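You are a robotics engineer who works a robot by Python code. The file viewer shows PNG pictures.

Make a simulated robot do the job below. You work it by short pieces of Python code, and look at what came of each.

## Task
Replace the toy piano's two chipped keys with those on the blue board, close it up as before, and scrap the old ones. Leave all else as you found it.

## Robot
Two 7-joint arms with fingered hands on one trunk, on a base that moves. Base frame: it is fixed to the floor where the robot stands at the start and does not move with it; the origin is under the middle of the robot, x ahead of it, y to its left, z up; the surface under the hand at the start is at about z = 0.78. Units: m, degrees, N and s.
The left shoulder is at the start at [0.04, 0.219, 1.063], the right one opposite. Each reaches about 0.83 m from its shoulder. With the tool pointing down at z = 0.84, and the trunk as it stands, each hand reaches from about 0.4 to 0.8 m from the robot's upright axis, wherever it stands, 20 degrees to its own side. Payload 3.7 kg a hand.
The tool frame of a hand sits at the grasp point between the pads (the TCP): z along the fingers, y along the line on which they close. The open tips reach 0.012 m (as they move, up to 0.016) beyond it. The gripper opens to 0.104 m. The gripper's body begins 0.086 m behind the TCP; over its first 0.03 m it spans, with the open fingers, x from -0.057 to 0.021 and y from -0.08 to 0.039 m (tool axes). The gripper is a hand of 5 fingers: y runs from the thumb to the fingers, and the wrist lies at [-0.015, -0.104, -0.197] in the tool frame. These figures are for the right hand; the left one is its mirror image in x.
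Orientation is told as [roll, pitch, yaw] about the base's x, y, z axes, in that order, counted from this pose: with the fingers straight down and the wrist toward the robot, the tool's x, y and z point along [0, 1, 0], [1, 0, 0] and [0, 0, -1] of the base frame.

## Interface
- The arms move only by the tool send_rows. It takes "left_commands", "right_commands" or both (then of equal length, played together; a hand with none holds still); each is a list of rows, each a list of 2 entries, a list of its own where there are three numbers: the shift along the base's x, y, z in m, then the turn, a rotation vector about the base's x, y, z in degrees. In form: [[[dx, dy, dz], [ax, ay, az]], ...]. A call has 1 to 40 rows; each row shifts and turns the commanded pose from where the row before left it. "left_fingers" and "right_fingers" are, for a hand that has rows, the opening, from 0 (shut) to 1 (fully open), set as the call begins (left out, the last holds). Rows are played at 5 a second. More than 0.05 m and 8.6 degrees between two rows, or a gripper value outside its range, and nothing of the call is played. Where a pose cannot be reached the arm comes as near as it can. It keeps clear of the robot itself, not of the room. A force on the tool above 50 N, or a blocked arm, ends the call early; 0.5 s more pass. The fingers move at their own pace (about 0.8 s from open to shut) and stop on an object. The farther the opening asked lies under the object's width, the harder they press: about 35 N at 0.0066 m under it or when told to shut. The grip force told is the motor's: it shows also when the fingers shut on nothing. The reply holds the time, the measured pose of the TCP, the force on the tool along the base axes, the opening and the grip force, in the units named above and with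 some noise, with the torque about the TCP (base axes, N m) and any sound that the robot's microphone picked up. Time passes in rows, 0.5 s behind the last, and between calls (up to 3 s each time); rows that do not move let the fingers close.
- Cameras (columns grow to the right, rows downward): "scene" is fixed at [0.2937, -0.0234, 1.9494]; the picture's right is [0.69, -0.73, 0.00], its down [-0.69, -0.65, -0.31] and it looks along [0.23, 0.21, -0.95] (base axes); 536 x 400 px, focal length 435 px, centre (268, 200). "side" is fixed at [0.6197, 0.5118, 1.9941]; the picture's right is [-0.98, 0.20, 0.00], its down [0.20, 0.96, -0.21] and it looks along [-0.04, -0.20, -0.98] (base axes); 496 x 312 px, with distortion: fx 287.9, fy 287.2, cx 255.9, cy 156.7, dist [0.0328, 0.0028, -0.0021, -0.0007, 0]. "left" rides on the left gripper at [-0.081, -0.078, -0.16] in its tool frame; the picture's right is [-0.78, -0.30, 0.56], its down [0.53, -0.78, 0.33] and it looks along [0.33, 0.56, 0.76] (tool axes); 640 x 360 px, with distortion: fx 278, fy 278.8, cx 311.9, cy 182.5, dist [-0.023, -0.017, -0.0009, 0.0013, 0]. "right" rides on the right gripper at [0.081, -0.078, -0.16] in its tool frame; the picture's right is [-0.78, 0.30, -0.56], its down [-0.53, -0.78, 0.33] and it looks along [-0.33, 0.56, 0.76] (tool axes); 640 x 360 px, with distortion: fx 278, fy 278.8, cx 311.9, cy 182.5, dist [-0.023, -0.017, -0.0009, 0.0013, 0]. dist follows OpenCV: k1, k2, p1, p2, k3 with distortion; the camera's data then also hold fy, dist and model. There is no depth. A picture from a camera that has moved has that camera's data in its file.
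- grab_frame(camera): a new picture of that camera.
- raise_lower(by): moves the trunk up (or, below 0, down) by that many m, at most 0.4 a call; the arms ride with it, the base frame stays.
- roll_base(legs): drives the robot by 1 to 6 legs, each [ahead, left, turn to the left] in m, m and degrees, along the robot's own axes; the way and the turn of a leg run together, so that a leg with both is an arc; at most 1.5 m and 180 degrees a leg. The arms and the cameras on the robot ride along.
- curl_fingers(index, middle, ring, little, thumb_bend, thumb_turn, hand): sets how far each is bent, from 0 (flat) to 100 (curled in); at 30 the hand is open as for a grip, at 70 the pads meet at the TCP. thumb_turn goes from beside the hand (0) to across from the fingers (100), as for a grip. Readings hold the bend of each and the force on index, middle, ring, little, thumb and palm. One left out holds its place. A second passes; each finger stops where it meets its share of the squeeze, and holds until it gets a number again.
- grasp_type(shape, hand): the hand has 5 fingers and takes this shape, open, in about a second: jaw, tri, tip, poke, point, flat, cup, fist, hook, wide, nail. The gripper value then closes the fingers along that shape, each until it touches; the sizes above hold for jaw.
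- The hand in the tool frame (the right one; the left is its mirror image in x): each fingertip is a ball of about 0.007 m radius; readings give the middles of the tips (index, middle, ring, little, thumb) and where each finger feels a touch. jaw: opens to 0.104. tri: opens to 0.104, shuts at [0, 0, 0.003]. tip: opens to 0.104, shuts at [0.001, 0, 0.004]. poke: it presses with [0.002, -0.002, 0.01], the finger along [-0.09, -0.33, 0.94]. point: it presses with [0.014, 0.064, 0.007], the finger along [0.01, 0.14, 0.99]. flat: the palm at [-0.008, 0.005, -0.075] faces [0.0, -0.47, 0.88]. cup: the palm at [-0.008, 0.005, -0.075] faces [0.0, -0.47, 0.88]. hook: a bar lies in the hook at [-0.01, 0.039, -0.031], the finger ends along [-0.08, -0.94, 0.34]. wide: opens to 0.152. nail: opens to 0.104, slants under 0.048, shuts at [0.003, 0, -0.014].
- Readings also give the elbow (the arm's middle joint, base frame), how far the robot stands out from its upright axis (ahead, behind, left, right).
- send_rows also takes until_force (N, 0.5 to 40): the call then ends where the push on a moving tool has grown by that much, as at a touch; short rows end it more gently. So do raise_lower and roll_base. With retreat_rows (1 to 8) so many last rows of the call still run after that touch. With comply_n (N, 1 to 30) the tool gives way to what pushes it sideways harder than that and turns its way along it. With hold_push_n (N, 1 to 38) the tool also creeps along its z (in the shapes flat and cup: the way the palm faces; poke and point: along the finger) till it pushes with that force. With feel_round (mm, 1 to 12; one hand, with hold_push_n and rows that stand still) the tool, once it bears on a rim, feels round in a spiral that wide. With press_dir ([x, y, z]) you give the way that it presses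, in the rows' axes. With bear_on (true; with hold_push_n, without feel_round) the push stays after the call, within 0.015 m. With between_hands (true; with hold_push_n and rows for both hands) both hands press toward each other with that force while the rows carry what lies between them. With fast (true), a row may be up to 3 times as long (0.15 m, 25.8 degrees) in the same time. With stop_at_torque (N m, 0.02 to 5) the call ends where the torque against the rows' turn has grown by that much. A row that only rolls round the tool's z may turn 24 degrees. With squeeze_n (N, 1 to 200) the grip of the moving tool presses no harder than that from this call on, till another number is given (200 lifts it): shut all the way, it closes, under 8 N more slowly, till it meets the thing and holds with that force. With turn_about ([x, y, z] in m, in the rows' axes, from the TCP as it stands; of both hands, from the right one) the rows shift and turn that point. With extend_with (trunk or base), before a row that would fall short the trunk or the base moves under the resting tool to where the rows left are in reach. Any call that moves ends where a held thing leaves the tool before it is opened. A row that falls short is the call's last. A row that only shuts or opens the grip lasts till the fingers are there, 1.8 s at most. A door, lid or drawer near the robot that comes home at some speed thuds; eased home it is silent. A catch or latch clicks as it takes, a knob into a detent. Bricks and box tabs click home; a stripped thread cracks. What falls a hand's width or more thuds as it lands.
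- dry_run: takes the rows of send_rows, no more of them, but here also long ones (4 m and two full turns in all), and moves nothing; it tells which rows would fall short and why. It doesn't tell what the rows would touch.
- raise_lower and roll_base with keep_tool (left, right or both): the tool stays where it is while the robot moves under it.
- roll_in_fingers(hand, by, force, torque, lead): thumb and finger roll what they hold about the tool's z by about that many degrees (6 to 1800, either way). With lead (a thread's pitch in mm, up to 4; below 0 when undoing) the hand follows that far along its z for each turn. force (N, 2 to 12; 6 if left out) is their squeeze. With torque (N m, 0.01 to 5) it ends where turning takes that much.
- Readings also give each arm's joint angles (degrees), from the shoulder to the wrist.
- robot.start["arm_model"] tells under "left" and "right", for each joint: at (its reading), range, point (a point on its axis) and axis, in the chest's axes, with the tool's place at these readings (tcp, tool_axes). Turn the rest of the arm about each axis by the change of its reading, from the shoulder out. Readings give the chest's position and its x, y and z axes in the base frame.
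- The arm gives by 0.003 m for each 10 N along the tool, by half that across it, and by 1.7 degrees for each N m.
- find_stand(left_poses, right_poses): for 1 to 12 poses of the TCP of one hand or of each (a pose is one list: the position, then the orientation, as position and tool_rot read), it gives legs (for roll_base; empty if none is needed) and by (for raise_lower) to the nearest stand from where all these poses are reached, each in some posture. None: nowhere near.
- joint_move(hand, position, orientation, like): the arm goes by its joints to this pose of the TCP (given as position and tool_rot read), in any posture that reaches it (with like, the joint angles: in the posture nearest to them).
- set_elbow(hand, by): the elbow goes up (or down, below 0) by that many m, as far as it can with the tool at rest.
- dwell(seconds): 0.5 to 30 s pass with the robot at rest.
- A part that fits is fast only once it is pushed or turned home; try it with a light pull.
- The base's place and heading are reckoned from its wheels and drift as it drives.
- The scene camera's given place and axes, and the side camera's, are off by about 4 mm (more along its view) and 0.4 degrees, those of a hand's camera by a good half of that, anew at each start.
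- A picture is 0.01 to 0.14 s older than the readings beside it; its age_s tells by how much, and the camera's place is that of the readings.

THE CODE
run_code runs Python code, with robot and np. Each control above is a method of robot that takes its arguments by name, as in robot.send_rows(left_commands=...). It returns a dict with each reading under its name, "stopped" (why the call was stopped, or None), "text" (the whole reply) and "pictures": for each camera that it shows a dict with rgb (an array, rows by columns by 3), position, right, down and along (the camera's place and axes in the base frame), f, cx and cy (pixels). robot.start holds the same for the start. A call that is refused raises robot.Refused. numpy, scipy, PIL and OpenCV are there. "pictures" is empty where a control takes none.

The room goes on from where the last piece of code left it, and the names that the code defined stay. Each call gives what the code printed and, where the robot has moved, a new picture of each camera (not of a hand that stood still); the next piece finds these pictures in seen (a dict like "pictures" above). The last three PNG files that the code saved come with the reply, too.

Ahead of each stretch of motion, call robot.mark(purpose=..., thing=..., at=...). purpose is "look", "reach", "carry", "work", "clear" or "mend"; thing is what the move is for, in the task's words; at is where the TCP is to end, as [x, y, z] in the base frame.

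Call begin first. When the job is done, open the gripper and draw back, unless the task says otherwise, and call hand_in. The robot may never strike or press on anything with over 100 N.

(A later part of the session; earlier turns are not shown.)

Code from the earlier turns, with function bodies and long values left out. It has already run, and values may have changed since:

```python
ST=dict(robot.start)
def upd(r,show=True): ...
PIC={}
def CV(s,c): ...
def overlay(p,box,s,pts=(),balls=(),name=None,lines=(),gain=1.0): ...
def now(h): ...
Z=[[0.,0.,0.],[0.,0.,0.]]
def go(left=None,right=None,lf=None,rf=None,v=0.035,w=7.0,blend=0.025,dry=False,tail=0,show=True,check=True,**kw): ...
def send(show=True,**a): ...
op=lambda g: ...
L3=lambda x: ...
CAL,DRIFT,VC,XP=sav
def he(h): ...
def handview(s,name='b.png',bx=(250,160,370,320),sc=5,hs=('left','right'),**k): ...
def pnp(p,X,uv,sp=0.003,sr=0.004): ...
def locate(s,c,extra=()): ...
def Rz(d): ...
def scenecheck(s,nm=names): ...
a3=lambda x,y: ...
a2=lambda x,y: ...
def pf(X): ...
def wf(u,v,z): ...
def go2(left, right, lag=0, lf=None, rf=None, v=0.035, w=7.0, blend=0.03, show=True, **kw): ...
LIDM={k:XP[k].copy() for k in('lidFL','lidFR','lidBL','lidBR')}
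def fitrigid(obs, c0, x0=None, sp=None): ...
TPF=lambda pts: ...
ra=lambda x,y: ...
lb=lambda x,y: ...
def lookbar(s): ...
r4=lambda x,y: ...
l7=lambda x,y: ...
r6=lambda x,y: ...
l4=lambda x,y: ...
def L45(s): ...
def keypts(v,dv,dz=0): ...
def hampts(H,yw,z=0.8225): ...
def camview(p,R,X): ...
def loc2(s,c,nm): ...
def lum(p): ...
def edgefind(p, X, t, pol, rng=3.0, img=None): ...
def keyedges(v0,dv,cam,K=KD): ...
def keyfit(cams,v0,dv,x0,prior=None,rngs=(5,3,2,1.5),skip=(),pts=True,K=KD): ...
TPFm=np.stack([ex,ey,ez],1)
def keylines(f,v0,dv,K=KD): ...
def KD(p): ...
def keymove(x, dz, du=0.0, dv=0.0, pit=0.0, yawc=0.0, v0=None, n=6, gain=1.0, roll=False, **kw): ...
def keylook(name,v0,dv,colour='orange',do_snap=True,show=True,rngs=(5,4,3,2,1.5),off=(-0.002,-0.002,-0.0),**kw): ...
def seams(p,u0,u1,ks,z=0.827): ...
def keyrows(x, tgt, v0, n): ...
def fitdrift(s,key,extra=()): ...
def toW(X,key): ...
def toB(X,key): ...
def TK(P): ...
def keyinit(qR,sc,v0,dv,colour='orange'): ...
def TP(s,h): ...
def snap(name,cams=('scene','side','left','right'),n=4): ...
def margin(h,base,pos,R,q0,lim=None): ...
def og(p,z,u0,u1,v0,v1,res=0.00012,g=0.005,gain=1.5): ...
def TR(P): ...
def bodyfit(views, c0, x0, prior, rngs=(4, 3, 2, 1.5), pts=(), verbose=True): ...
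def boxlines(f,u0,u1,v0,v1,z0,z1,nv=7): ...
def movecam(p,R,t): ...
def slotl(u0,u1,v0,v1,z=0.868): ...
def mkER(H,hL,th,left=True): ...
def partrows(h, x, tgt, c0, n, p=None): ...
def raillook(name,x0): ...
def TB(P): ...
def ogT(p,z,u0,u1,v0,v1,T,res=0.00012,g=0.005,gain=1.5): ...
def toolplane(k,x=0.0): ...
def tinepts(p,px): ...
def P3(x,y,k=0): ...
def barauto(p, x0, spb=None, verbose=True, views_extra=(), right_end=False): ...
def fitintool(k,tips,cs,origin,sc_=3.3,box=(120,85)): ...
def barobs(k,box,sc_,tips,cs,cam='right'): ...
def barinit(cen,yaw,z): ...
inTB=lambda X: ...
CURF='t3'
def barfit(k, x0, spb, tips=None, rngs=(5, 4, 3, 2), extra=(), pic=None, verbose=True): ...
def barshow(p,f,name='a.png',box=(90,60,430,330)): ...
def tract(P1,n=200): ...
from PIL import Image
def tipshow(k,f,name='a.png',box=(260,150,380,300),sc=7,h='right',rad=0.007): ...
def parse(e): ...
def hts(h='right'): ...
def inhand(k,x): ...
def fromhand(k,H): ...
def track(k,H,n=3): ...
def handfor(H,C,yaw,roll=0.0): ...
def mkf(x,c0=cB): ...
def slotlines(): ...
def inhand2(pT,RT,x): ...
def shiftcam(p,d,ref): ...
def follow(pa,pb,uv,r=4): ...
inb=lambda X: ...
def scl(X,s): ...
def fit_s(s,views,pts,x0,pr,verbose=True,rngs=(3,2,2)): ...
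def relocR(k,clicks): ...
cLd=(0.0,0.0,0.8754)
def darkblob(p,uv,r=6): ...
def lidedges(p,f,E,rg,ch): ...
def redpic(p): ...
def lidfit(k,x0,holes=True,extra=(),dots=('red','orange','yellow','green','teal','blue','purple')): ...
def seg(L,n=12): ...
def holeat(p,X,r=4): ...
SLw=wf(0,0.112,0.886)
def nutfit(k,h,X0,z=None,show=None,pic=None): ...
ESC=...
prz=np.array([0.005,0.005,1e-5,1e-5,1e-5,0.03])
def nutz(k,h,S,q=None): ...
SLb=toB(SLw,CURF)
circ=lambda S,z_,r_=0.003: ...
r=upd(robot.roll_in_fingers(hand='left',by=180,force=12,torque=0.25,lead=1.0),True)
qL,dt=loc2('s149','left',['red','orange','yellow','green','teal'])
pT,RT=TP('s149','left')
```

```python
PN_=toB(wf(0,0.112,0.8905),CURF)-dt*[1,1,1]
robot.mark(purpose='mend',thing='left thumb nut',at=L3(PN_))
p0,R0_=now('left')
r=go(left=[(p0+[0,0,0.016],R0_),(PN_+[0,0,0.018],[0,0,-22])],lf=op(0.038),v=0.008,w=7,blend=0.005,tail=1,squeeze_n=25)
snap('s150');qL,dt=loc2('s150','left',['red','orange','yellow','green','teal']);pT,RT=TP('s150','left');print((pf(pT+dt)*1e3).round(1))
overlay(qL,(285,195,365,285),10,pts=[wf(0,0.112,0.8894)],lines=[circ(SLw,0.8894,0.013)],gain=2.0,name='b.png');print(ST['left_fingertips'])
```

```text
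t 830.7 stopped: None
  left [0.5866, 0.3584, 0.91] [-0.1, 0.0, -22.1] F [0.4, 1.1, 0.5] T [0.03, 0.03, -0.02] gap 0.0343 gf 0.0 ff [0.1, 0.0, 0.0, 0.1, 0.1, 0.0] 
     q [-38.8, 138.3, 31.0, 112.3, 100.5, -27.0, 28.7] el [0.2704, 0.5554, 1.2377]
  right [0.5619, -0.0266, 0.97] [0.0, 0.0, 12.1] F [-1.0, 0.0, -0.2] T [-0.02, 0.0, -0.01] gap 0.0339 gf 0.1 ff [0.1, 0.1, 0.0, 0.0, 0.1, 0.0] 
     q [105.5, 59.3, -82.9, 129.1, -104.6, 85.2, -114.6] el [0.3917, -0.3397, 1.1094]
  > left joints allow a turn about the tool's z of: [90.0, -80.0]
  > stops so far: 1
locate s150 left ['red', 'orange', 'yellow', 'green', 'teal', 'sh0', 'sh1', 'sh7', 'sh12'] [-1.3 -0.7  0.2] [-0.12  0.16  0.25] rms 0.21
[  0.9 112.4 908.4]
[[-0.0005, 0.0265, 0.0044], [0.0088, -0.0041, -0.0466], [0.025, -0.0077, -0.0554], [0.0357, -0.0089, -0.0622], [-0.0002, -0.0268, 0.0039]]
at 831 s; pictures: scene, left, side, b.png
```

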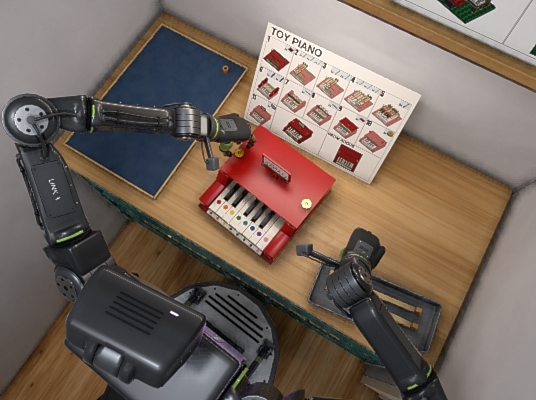

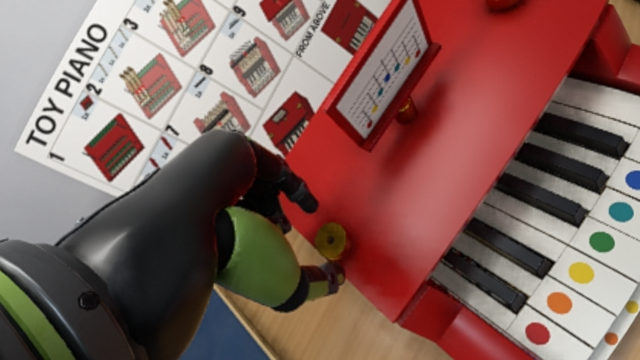

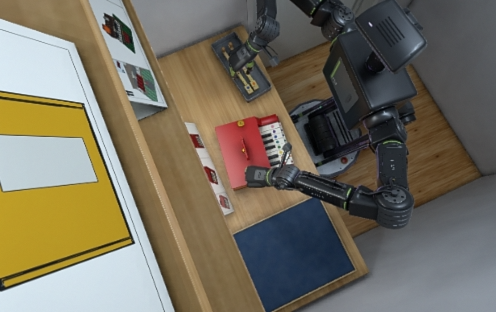

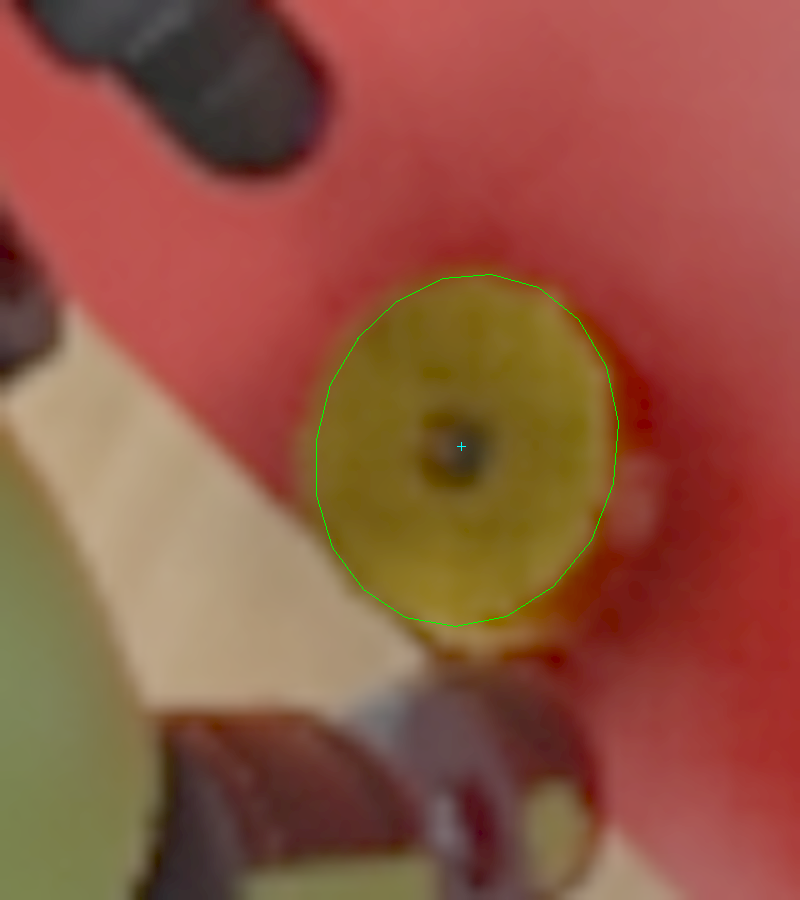

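```python
d=TPFm@np.array([-0.0009,-0.0002,-0.0187])
r=send(left_commands=[[L3(d*w),[0,0,0]] for w in (0.2,0.35,0.3,0.15)],show=False)
assert max(ST['left_finger forces'])<1.5 and abs(ST['left_contact_force'][2])<3
r=send(left_commands=[Z]*5,left_fingers=0.0,squeeze_n=25)
snap('s151')
robot.mark(purpose='work',thing='left thumb nut',at=L3(PN_))
r=send(left_commands=[[[0,0,0],[0,0,-a_]] for a_ in [1.5,2.5]+[3]*13],stop_at_torque=0.25)
snap('s152');qL,dt=loc2('s152','left',['red','orange','yellow','green','teal']);pT,RT=TP('s152','left');print((pf(pT+dt)*1e3).round(1))
A=np.hstack([overlay(CV(k,'left'),(280,195,355,280),8,gain=2.0) for k in('s151','s152')]);Image.fromarray(A).save('b.png')
```

```text
t 834.0 stopped: None
  left [0.5832, 0.3592, 0.8918] [-0.1, 0.0, -22.1] F [1.5, 1.3, 0.1] T [0.0, -0.03, 0.03] gap 0.0172 gf 25.2 ff [24.4, 0.0, 0.0, 0.0, 24.1, 0.0] 
     q [-42.6, 136.2, 33.0, 113.2, 92.8, -27.4, 33.7] el [0.2774, 0.5643, 1.2195]
  right [0.5619, -0.0265, 0.97] [0.0, 0.0, 12.1] F [-0.8, -0.5, -0.5] T [-0.02, 0.0, -0.02] gap 0.0339 gf 0.2 ff [0.0, 0.1, 0.1, 0.0, 0.0, 0.0] 
     q [105.4, 59.3, -83.0, 129.2, -104.7, 85.2, -114.5] el [0.3883, -0.3404, 1.1059]
  > left_mean force: [0.1, 0.06, 0.08]
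  > left_touch: [[-0.0007, 0.0157, 0.0037], -, -, -, [0.0001, -0.0097, 0.0031]]
  > right_mean force: [0.09, -0.17, 0.21]
  > left joints allow a turn about the tool's z of: [0.0, 0.0]
  > stops so far: 1
t 839.0 stopped: stopped in row 14 (left hand): the torque grew by the amount asked; the commanded pose is now the measured one
  left [0.5834, 0.3596, 0.8916] [0.1, -0.4, -58.3] F [-0.8, 2.1, -0.4] T [0.02, -0.01, 0.3] gap 0.0166 gf 25.1 ff [24.5, 0.0, 0.0, 0.1, 26.3, 0.0] 
     q [-57.5, 129.4, 50.3, 98.7, 132.3, -42.7, -40.2] el [0.2883, 0.5888, 1.1596]
  right [0.5616, -0.027, 0.9703] [-0.1, 0.0, 12.1] F [-0.7, 0.0, 0.5] T [0.02, 0.0, -0.01] gap 0.0339 gf 0.0 ff [0.0, 0.0, 0.1, 0.0, 0.0, 0.0] 
     q [105.6, 59.3, -82.9, 129.2, -104.6, 85.3, -114.5] el [0.3913, -0.3422, 1.1066]
  > left_touch: [[-0.0012, 0.0137, 0.0039], -, -, -, [0.0007, -0.0108, 0.0026]]
  > left joints allow a turn about the tool's z of: [50.0, -30.0]
  > stops so far: 1
  > stopped in row 14 (left hand): the torque grew by the amount asked; the commanded pose is now the measured one
locate s152 left ['red', 'orange', 'yellow', 'green', 'teal', 'sh2'] [-0.4 -0.9  0. ] [-0.12  0.14  0.28] rms 0.18
[ -0.5 113.  889.7]
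at 839 s; pictures: scene, left, side, b.png
```

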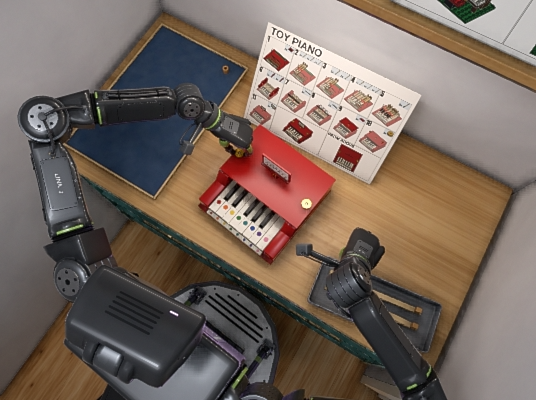

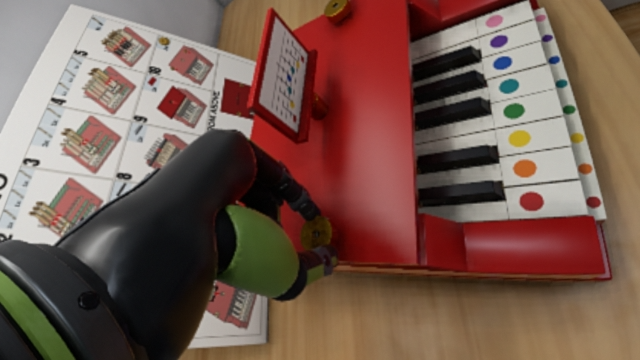

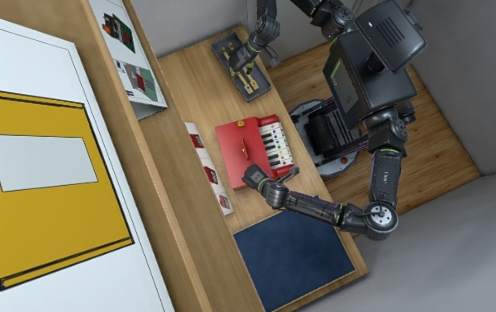

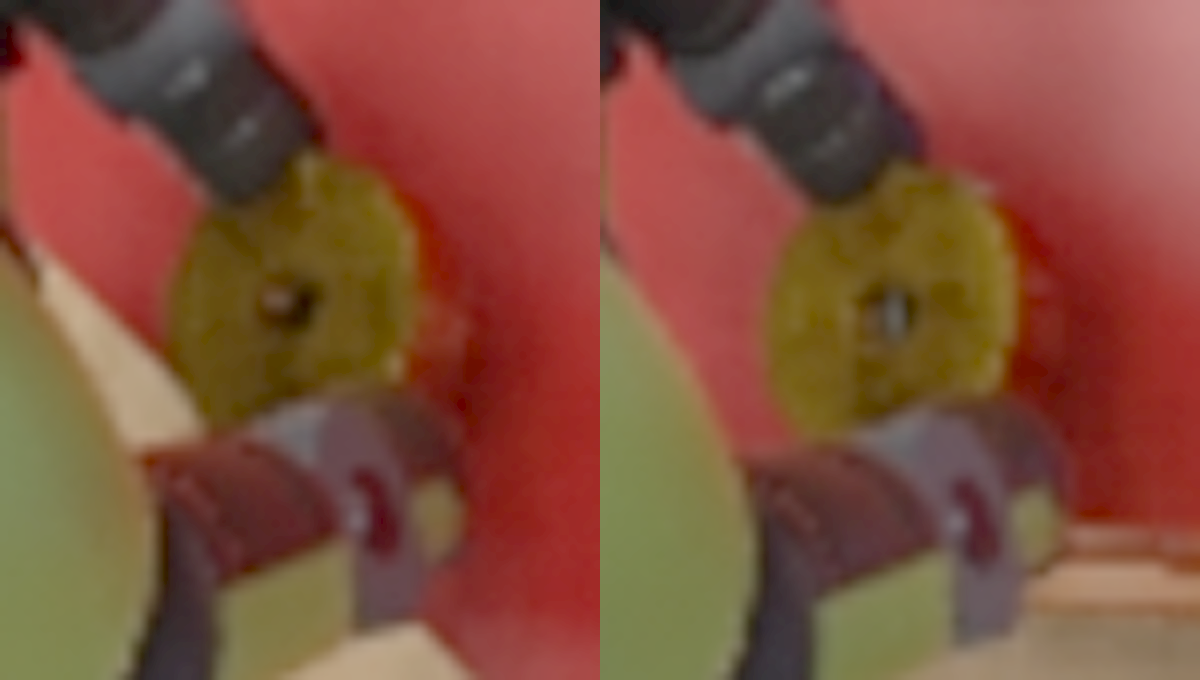

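```python
PLrest=np.array([0.50,0.49,0.98])
robot.mark(purpose='clear',thing='left thumb nut',at=L3(PLrest))
r=send(left_commands=[[[0,0,0],[0,0,1.0]],[[0,0,0],[0,0,1.0]]],left_fingers=op(0.038),show=False);print(ST['left_finger_gap'],ST['left_finger forces'],ST['left_contact_force'],ST['left_torque'])
assert max(ST['left_finger forces'])<2
p0,R0_=now('left')
r=go(left=[(p0+[0,0,0.03],R0_),(p0+[-0.02,0.045,0.065],[0,0,-48]),(PLrest,[0,0,-35])],v=0.025,blend=0.015,lf=op(0.045))
snap('s153')
for c,k,nm in(('scene','s153','a.png'),('side','s153','b.png'),('scene','s0','c.png')):
    im=Image.fromarray(np.clip(PIC[k][c]['rgb'],0,255).astype(np.uint8));im.resize((int(im.width*2.4),int(im.height*2.4)),Image.LANCZOS).save(nm)
```

```text
0.033 [0.0, 0.1, 0.1, 0.0, 0.0, 0.0] [0.6, -0.1, -0.4] [0.01, 0.0, -0.04]
t 842.6 stopped: None
  left [0.5008, 0.4911, 0.981] [0.2, 0.2, -35.2] F [0.2, -0.5, 0.4] T [0.0, 0.01, 0.02] gap 0.0439 gf 0.1 ff [0.0, 0.0, 0.0, 0.0, 0.0, 0.0] 
     q [-24.3, 104.2, 38.2, 108.1, 116.8, -62.7, -17.5] el [0.1451, 0.6412, 1.134]
  right [0.5616, -0.0268, 0.9704] [-0.1, 0.0, 12.1] F [-0.3, 0.1, -0.2] T [0.01, -0.02, 0.02] gap 0.0339 gf 0.0 ff [0.0, 0.1, 0.0, 0.1, 0.1, 0.0] 
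     q [105.5, 59.3, -83.0, 129.1, -104.6, 85.2, -114.6] el [0.3913, -0.3422, 1.1066]
  > left joints allow a turn about the tool's z of: [150.0, -180.0]
  > stops so far: 1
at 843 s; pictures: scene, left, side, a.png, b.png, c.png
```

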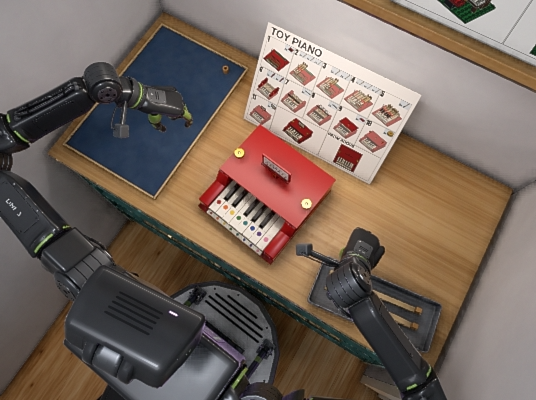

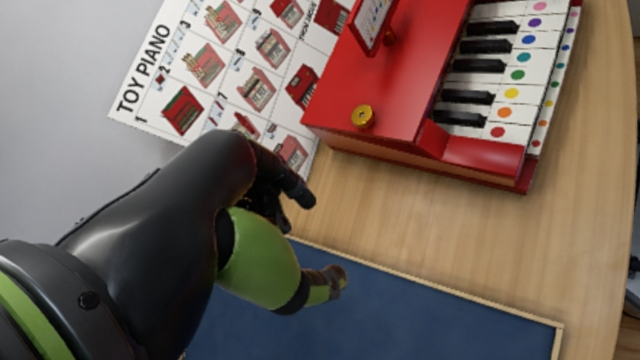

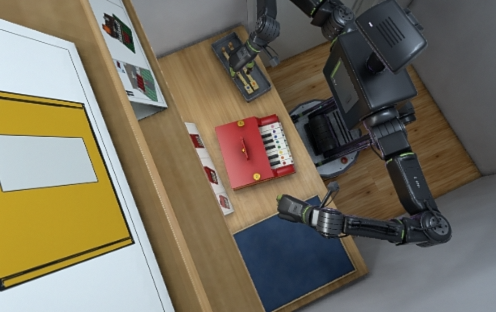

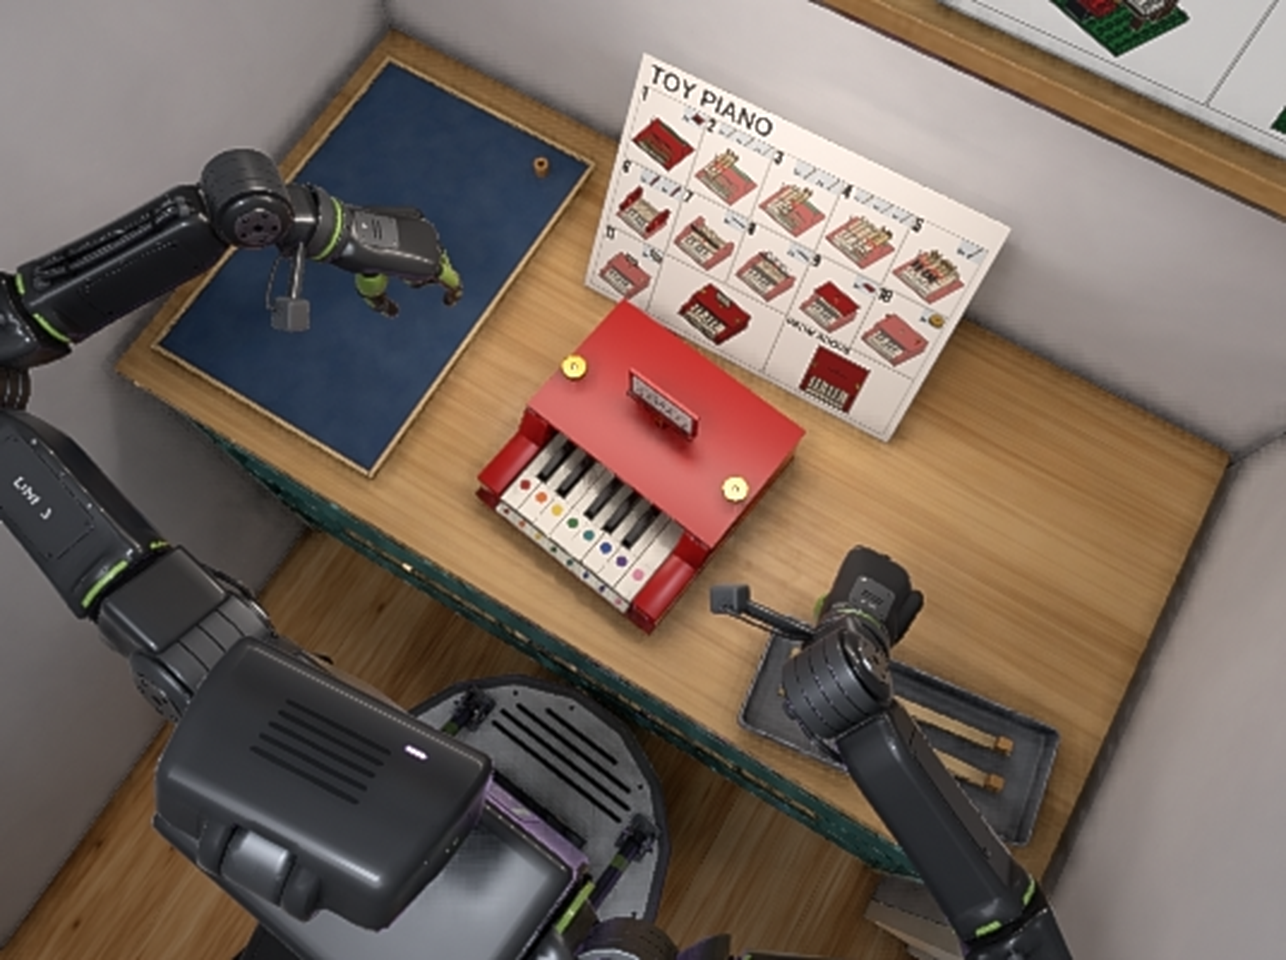

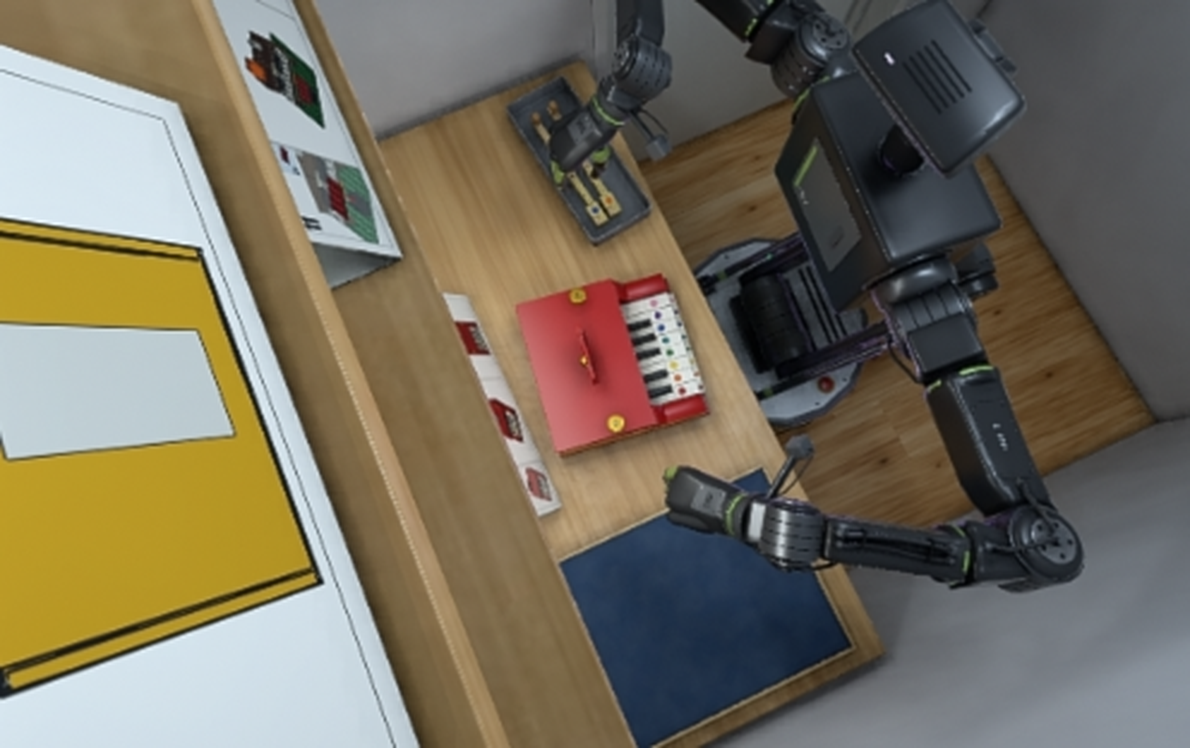

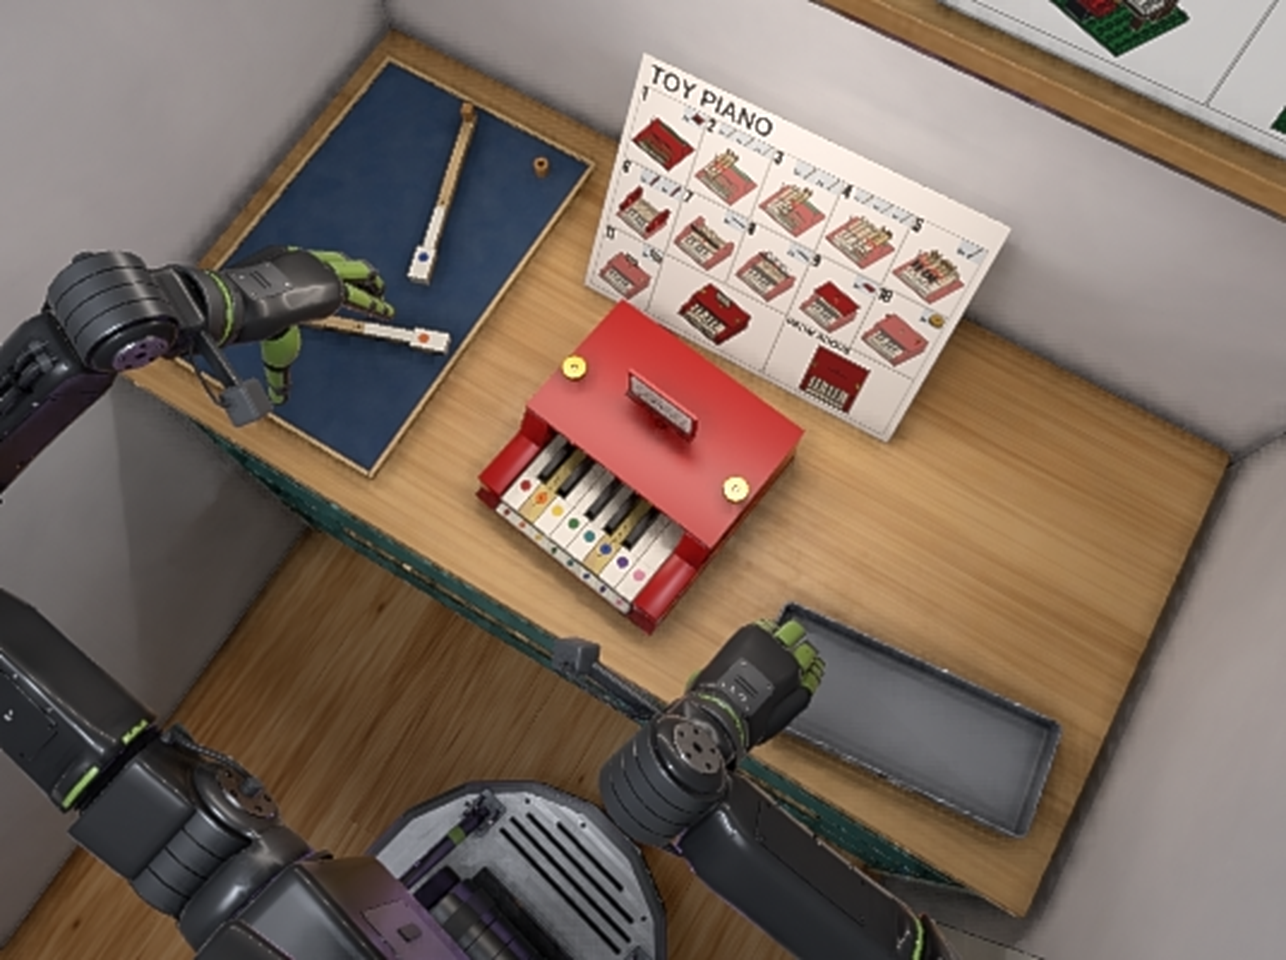

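```python
robot.mark(purpose='clear',thing='toy piano',at=[0.54,-0.04,0.985])
r=send(left_commands=[[[-0.004,0.001,0.002],[0,0,0]]]*3,right_commands=[[[-0.007,-0.004,0.005],[0,0,0]]]*3,left_fingers=1.0,right_fingers=1.0)
snap('s154')
names=['red','orange','yellow','green','teal','blue','purple','pink']
qL,_=loc2('s154','left',names)
pr2=CV('s154','right')
for k in ('s0','s154'):
    print(k);bodyfit([(CV(k,'scene'),ESC),(CV(k,'side'),ESC)],cLd,np.zeros(6),(np.zeros(6),prz),rngs=(2,1.5))
A=np.hstack([overlay(CV(k,'scene'),(290,235,470,375),4,gain=1.4) for k in('s0','s126')]);Image.fromarray(A).save('a.png')
overlay(qL,(280,0,600,200),4,pts=[XP[k] for k in names+['nutL']]+[LIDM['papBL'],LIDM['papTL']],gain=1.4,name='b.png')
overlay(pr2,(0,0,440,360),3,pts=[XP['nutR']],gain=1.3,name='c.png')
```

```text
t 843.7 stopped: None
  left [0.4876, 0.4922, 0.9879] [0.3, 0.2, -35.2] F [-0.5, -0.3, 0.4] T [-0.01, 0.0, 0.01] gap 0.0982 gf 0.1 ff [0.0, 0.1, 0.1, 0.1, 0.0, 0.0] 
     q [-21.3, 101.5, 38.3, 109.6, 115.7, -66.1, -16.6] el [0.134, 0.6447, 1.123]
  right [0.5407, -0.0371, 0.9854] [-0.1, -0.1, 12.1] F [-0.1, -0.5, 0.3] T [-0.01, 0.01, 0.0] gap 0.0953 gf 0.1 ff [0.0, 0.0, 0.0, 0.0, 0.1, 0.1] 
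     q [107.9, 62.1, -80.6, 132.2, -100.6, 87.6, -114.6] el [0.3766, -0.3526, 1.1121]
  > left joints allow a turn about the tool's z of: [150.0, -180.0]
  > right joints allow a turn about the tool's z of: [310.0, -40.0]
  > stops so far: 1
locate s154 left ['red', 'orange', 'yellow', 'green', 'teal', 'blue', 'purple', 'sh0', 'sh1'] [-0.1  1.4  0.5] [-0.09  0.08  0.17] rms 0.17
s0
{'l': (17, 0.03, 0.39), 'b1': (12, 0.18, 0.44), 'b2': (7, 0.05, 0.13), 'f': (23, -0.1, 0.34), 'r': (19, -0.01, 0.16)} []
shift mm [-0.43 -0.52  0.  ] roll,pitch,yaw [ 0.   -0.    0.12]  sd [0.22 0.24 0.01] [0.   0.   0.14]
s154
{'l': (17, -0.01, 0.32), 'b1': (11, 0.11, 0.39), 'b2': (7, 0.12, 0.1), 'f': (23, -0.07, 0.22), 'r': (20, -0.01, 0.26)} []
shift mm [ 0.49 -1.13  0.  ] roll,pitch,yaw [ 0.   -0.   -0.09]  sd [0.21 0.24 0.01] [0.   0.   0.14]
at 846 s; pictures: scene, right, left, side, a.png, b.png, c.png
```

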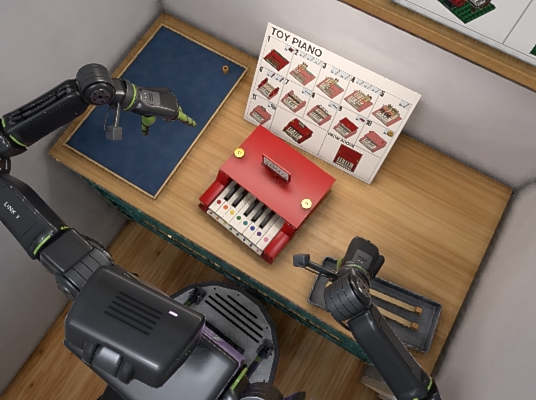

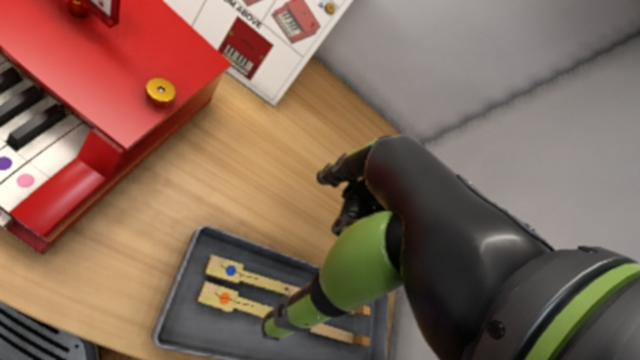

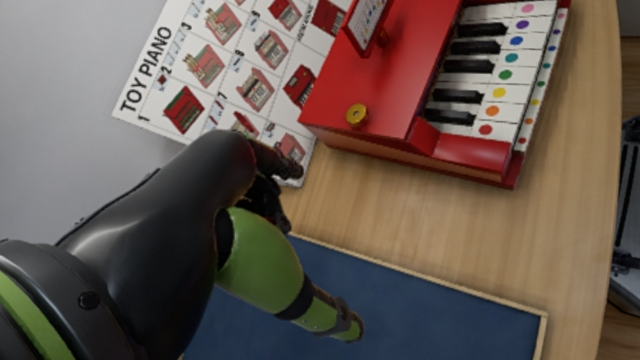

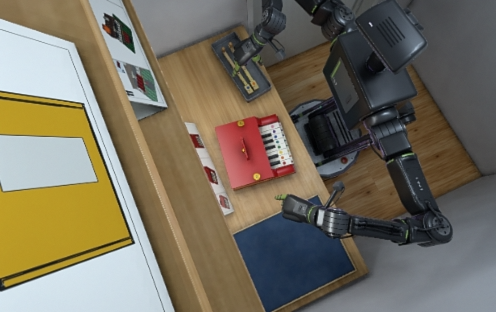

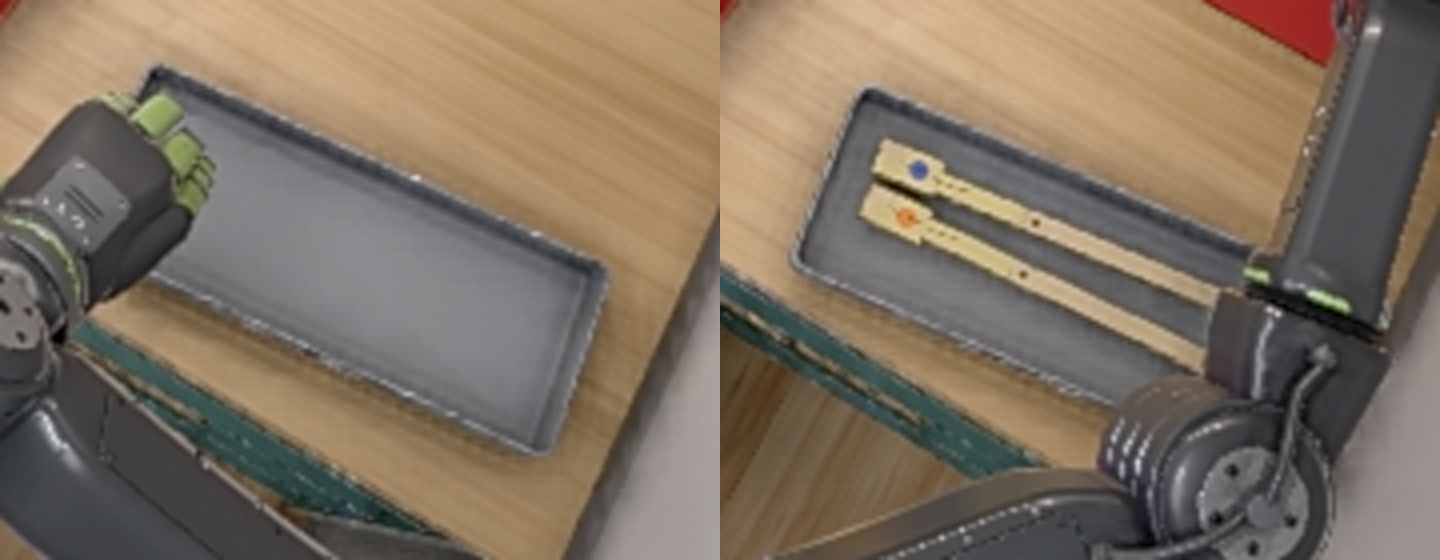

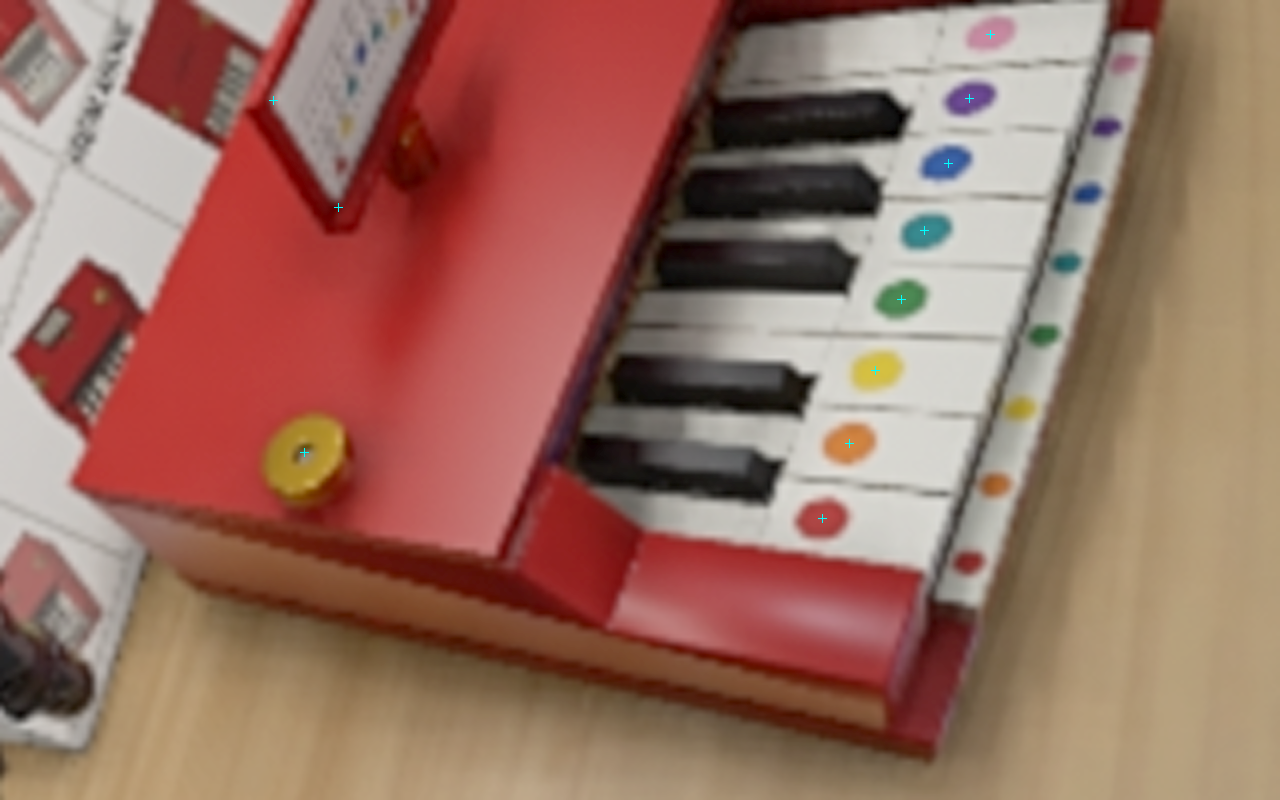

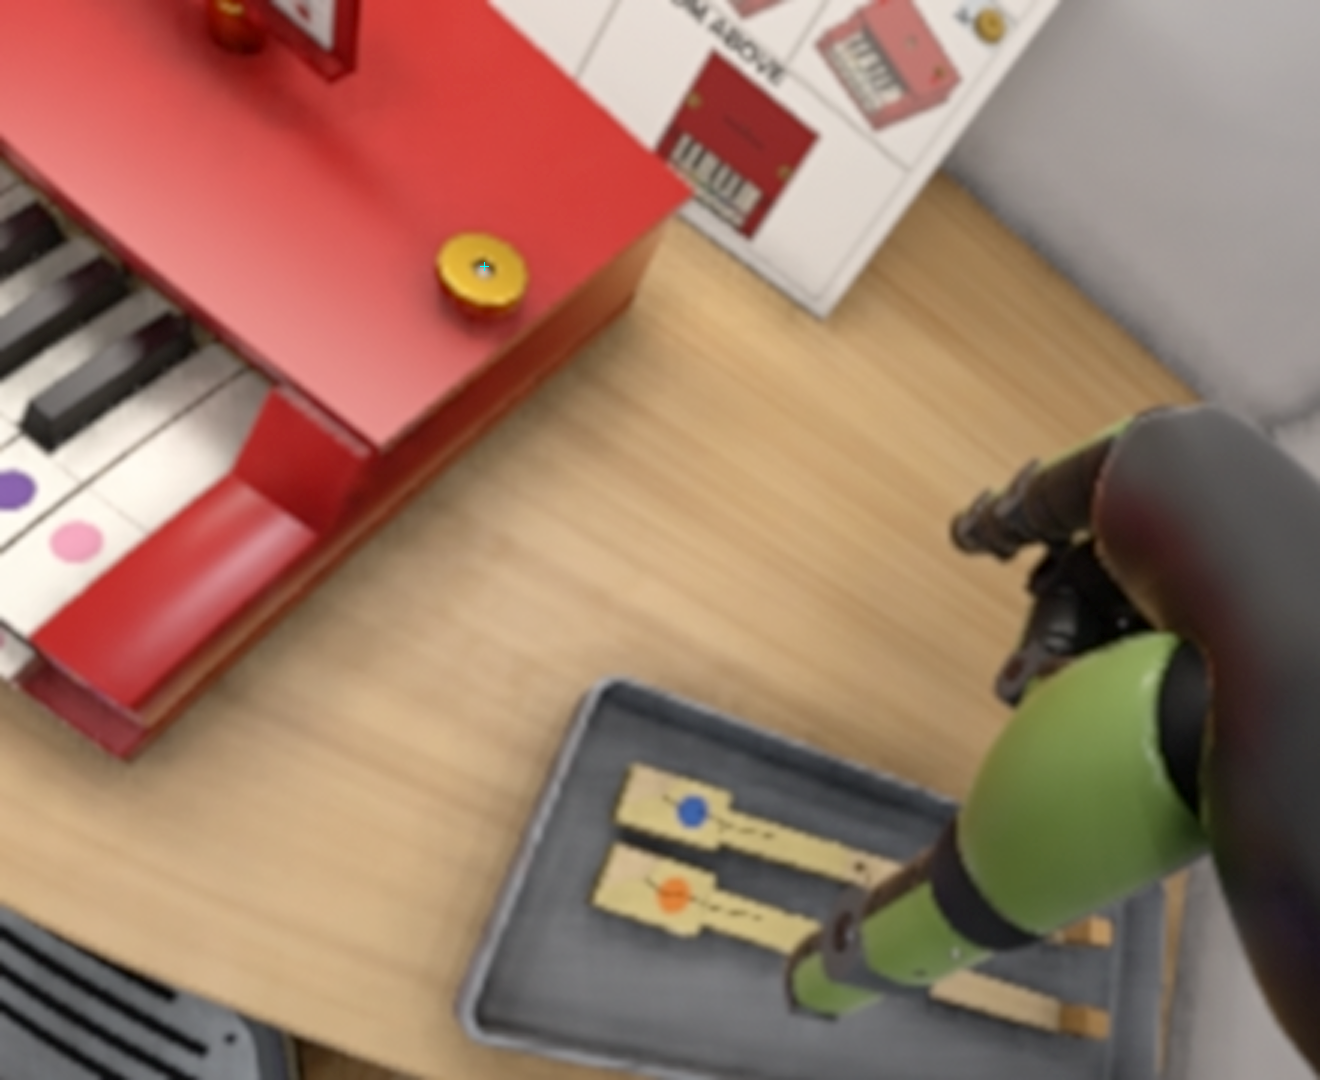

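Request:
hand_in()

```text
Handed in.
```

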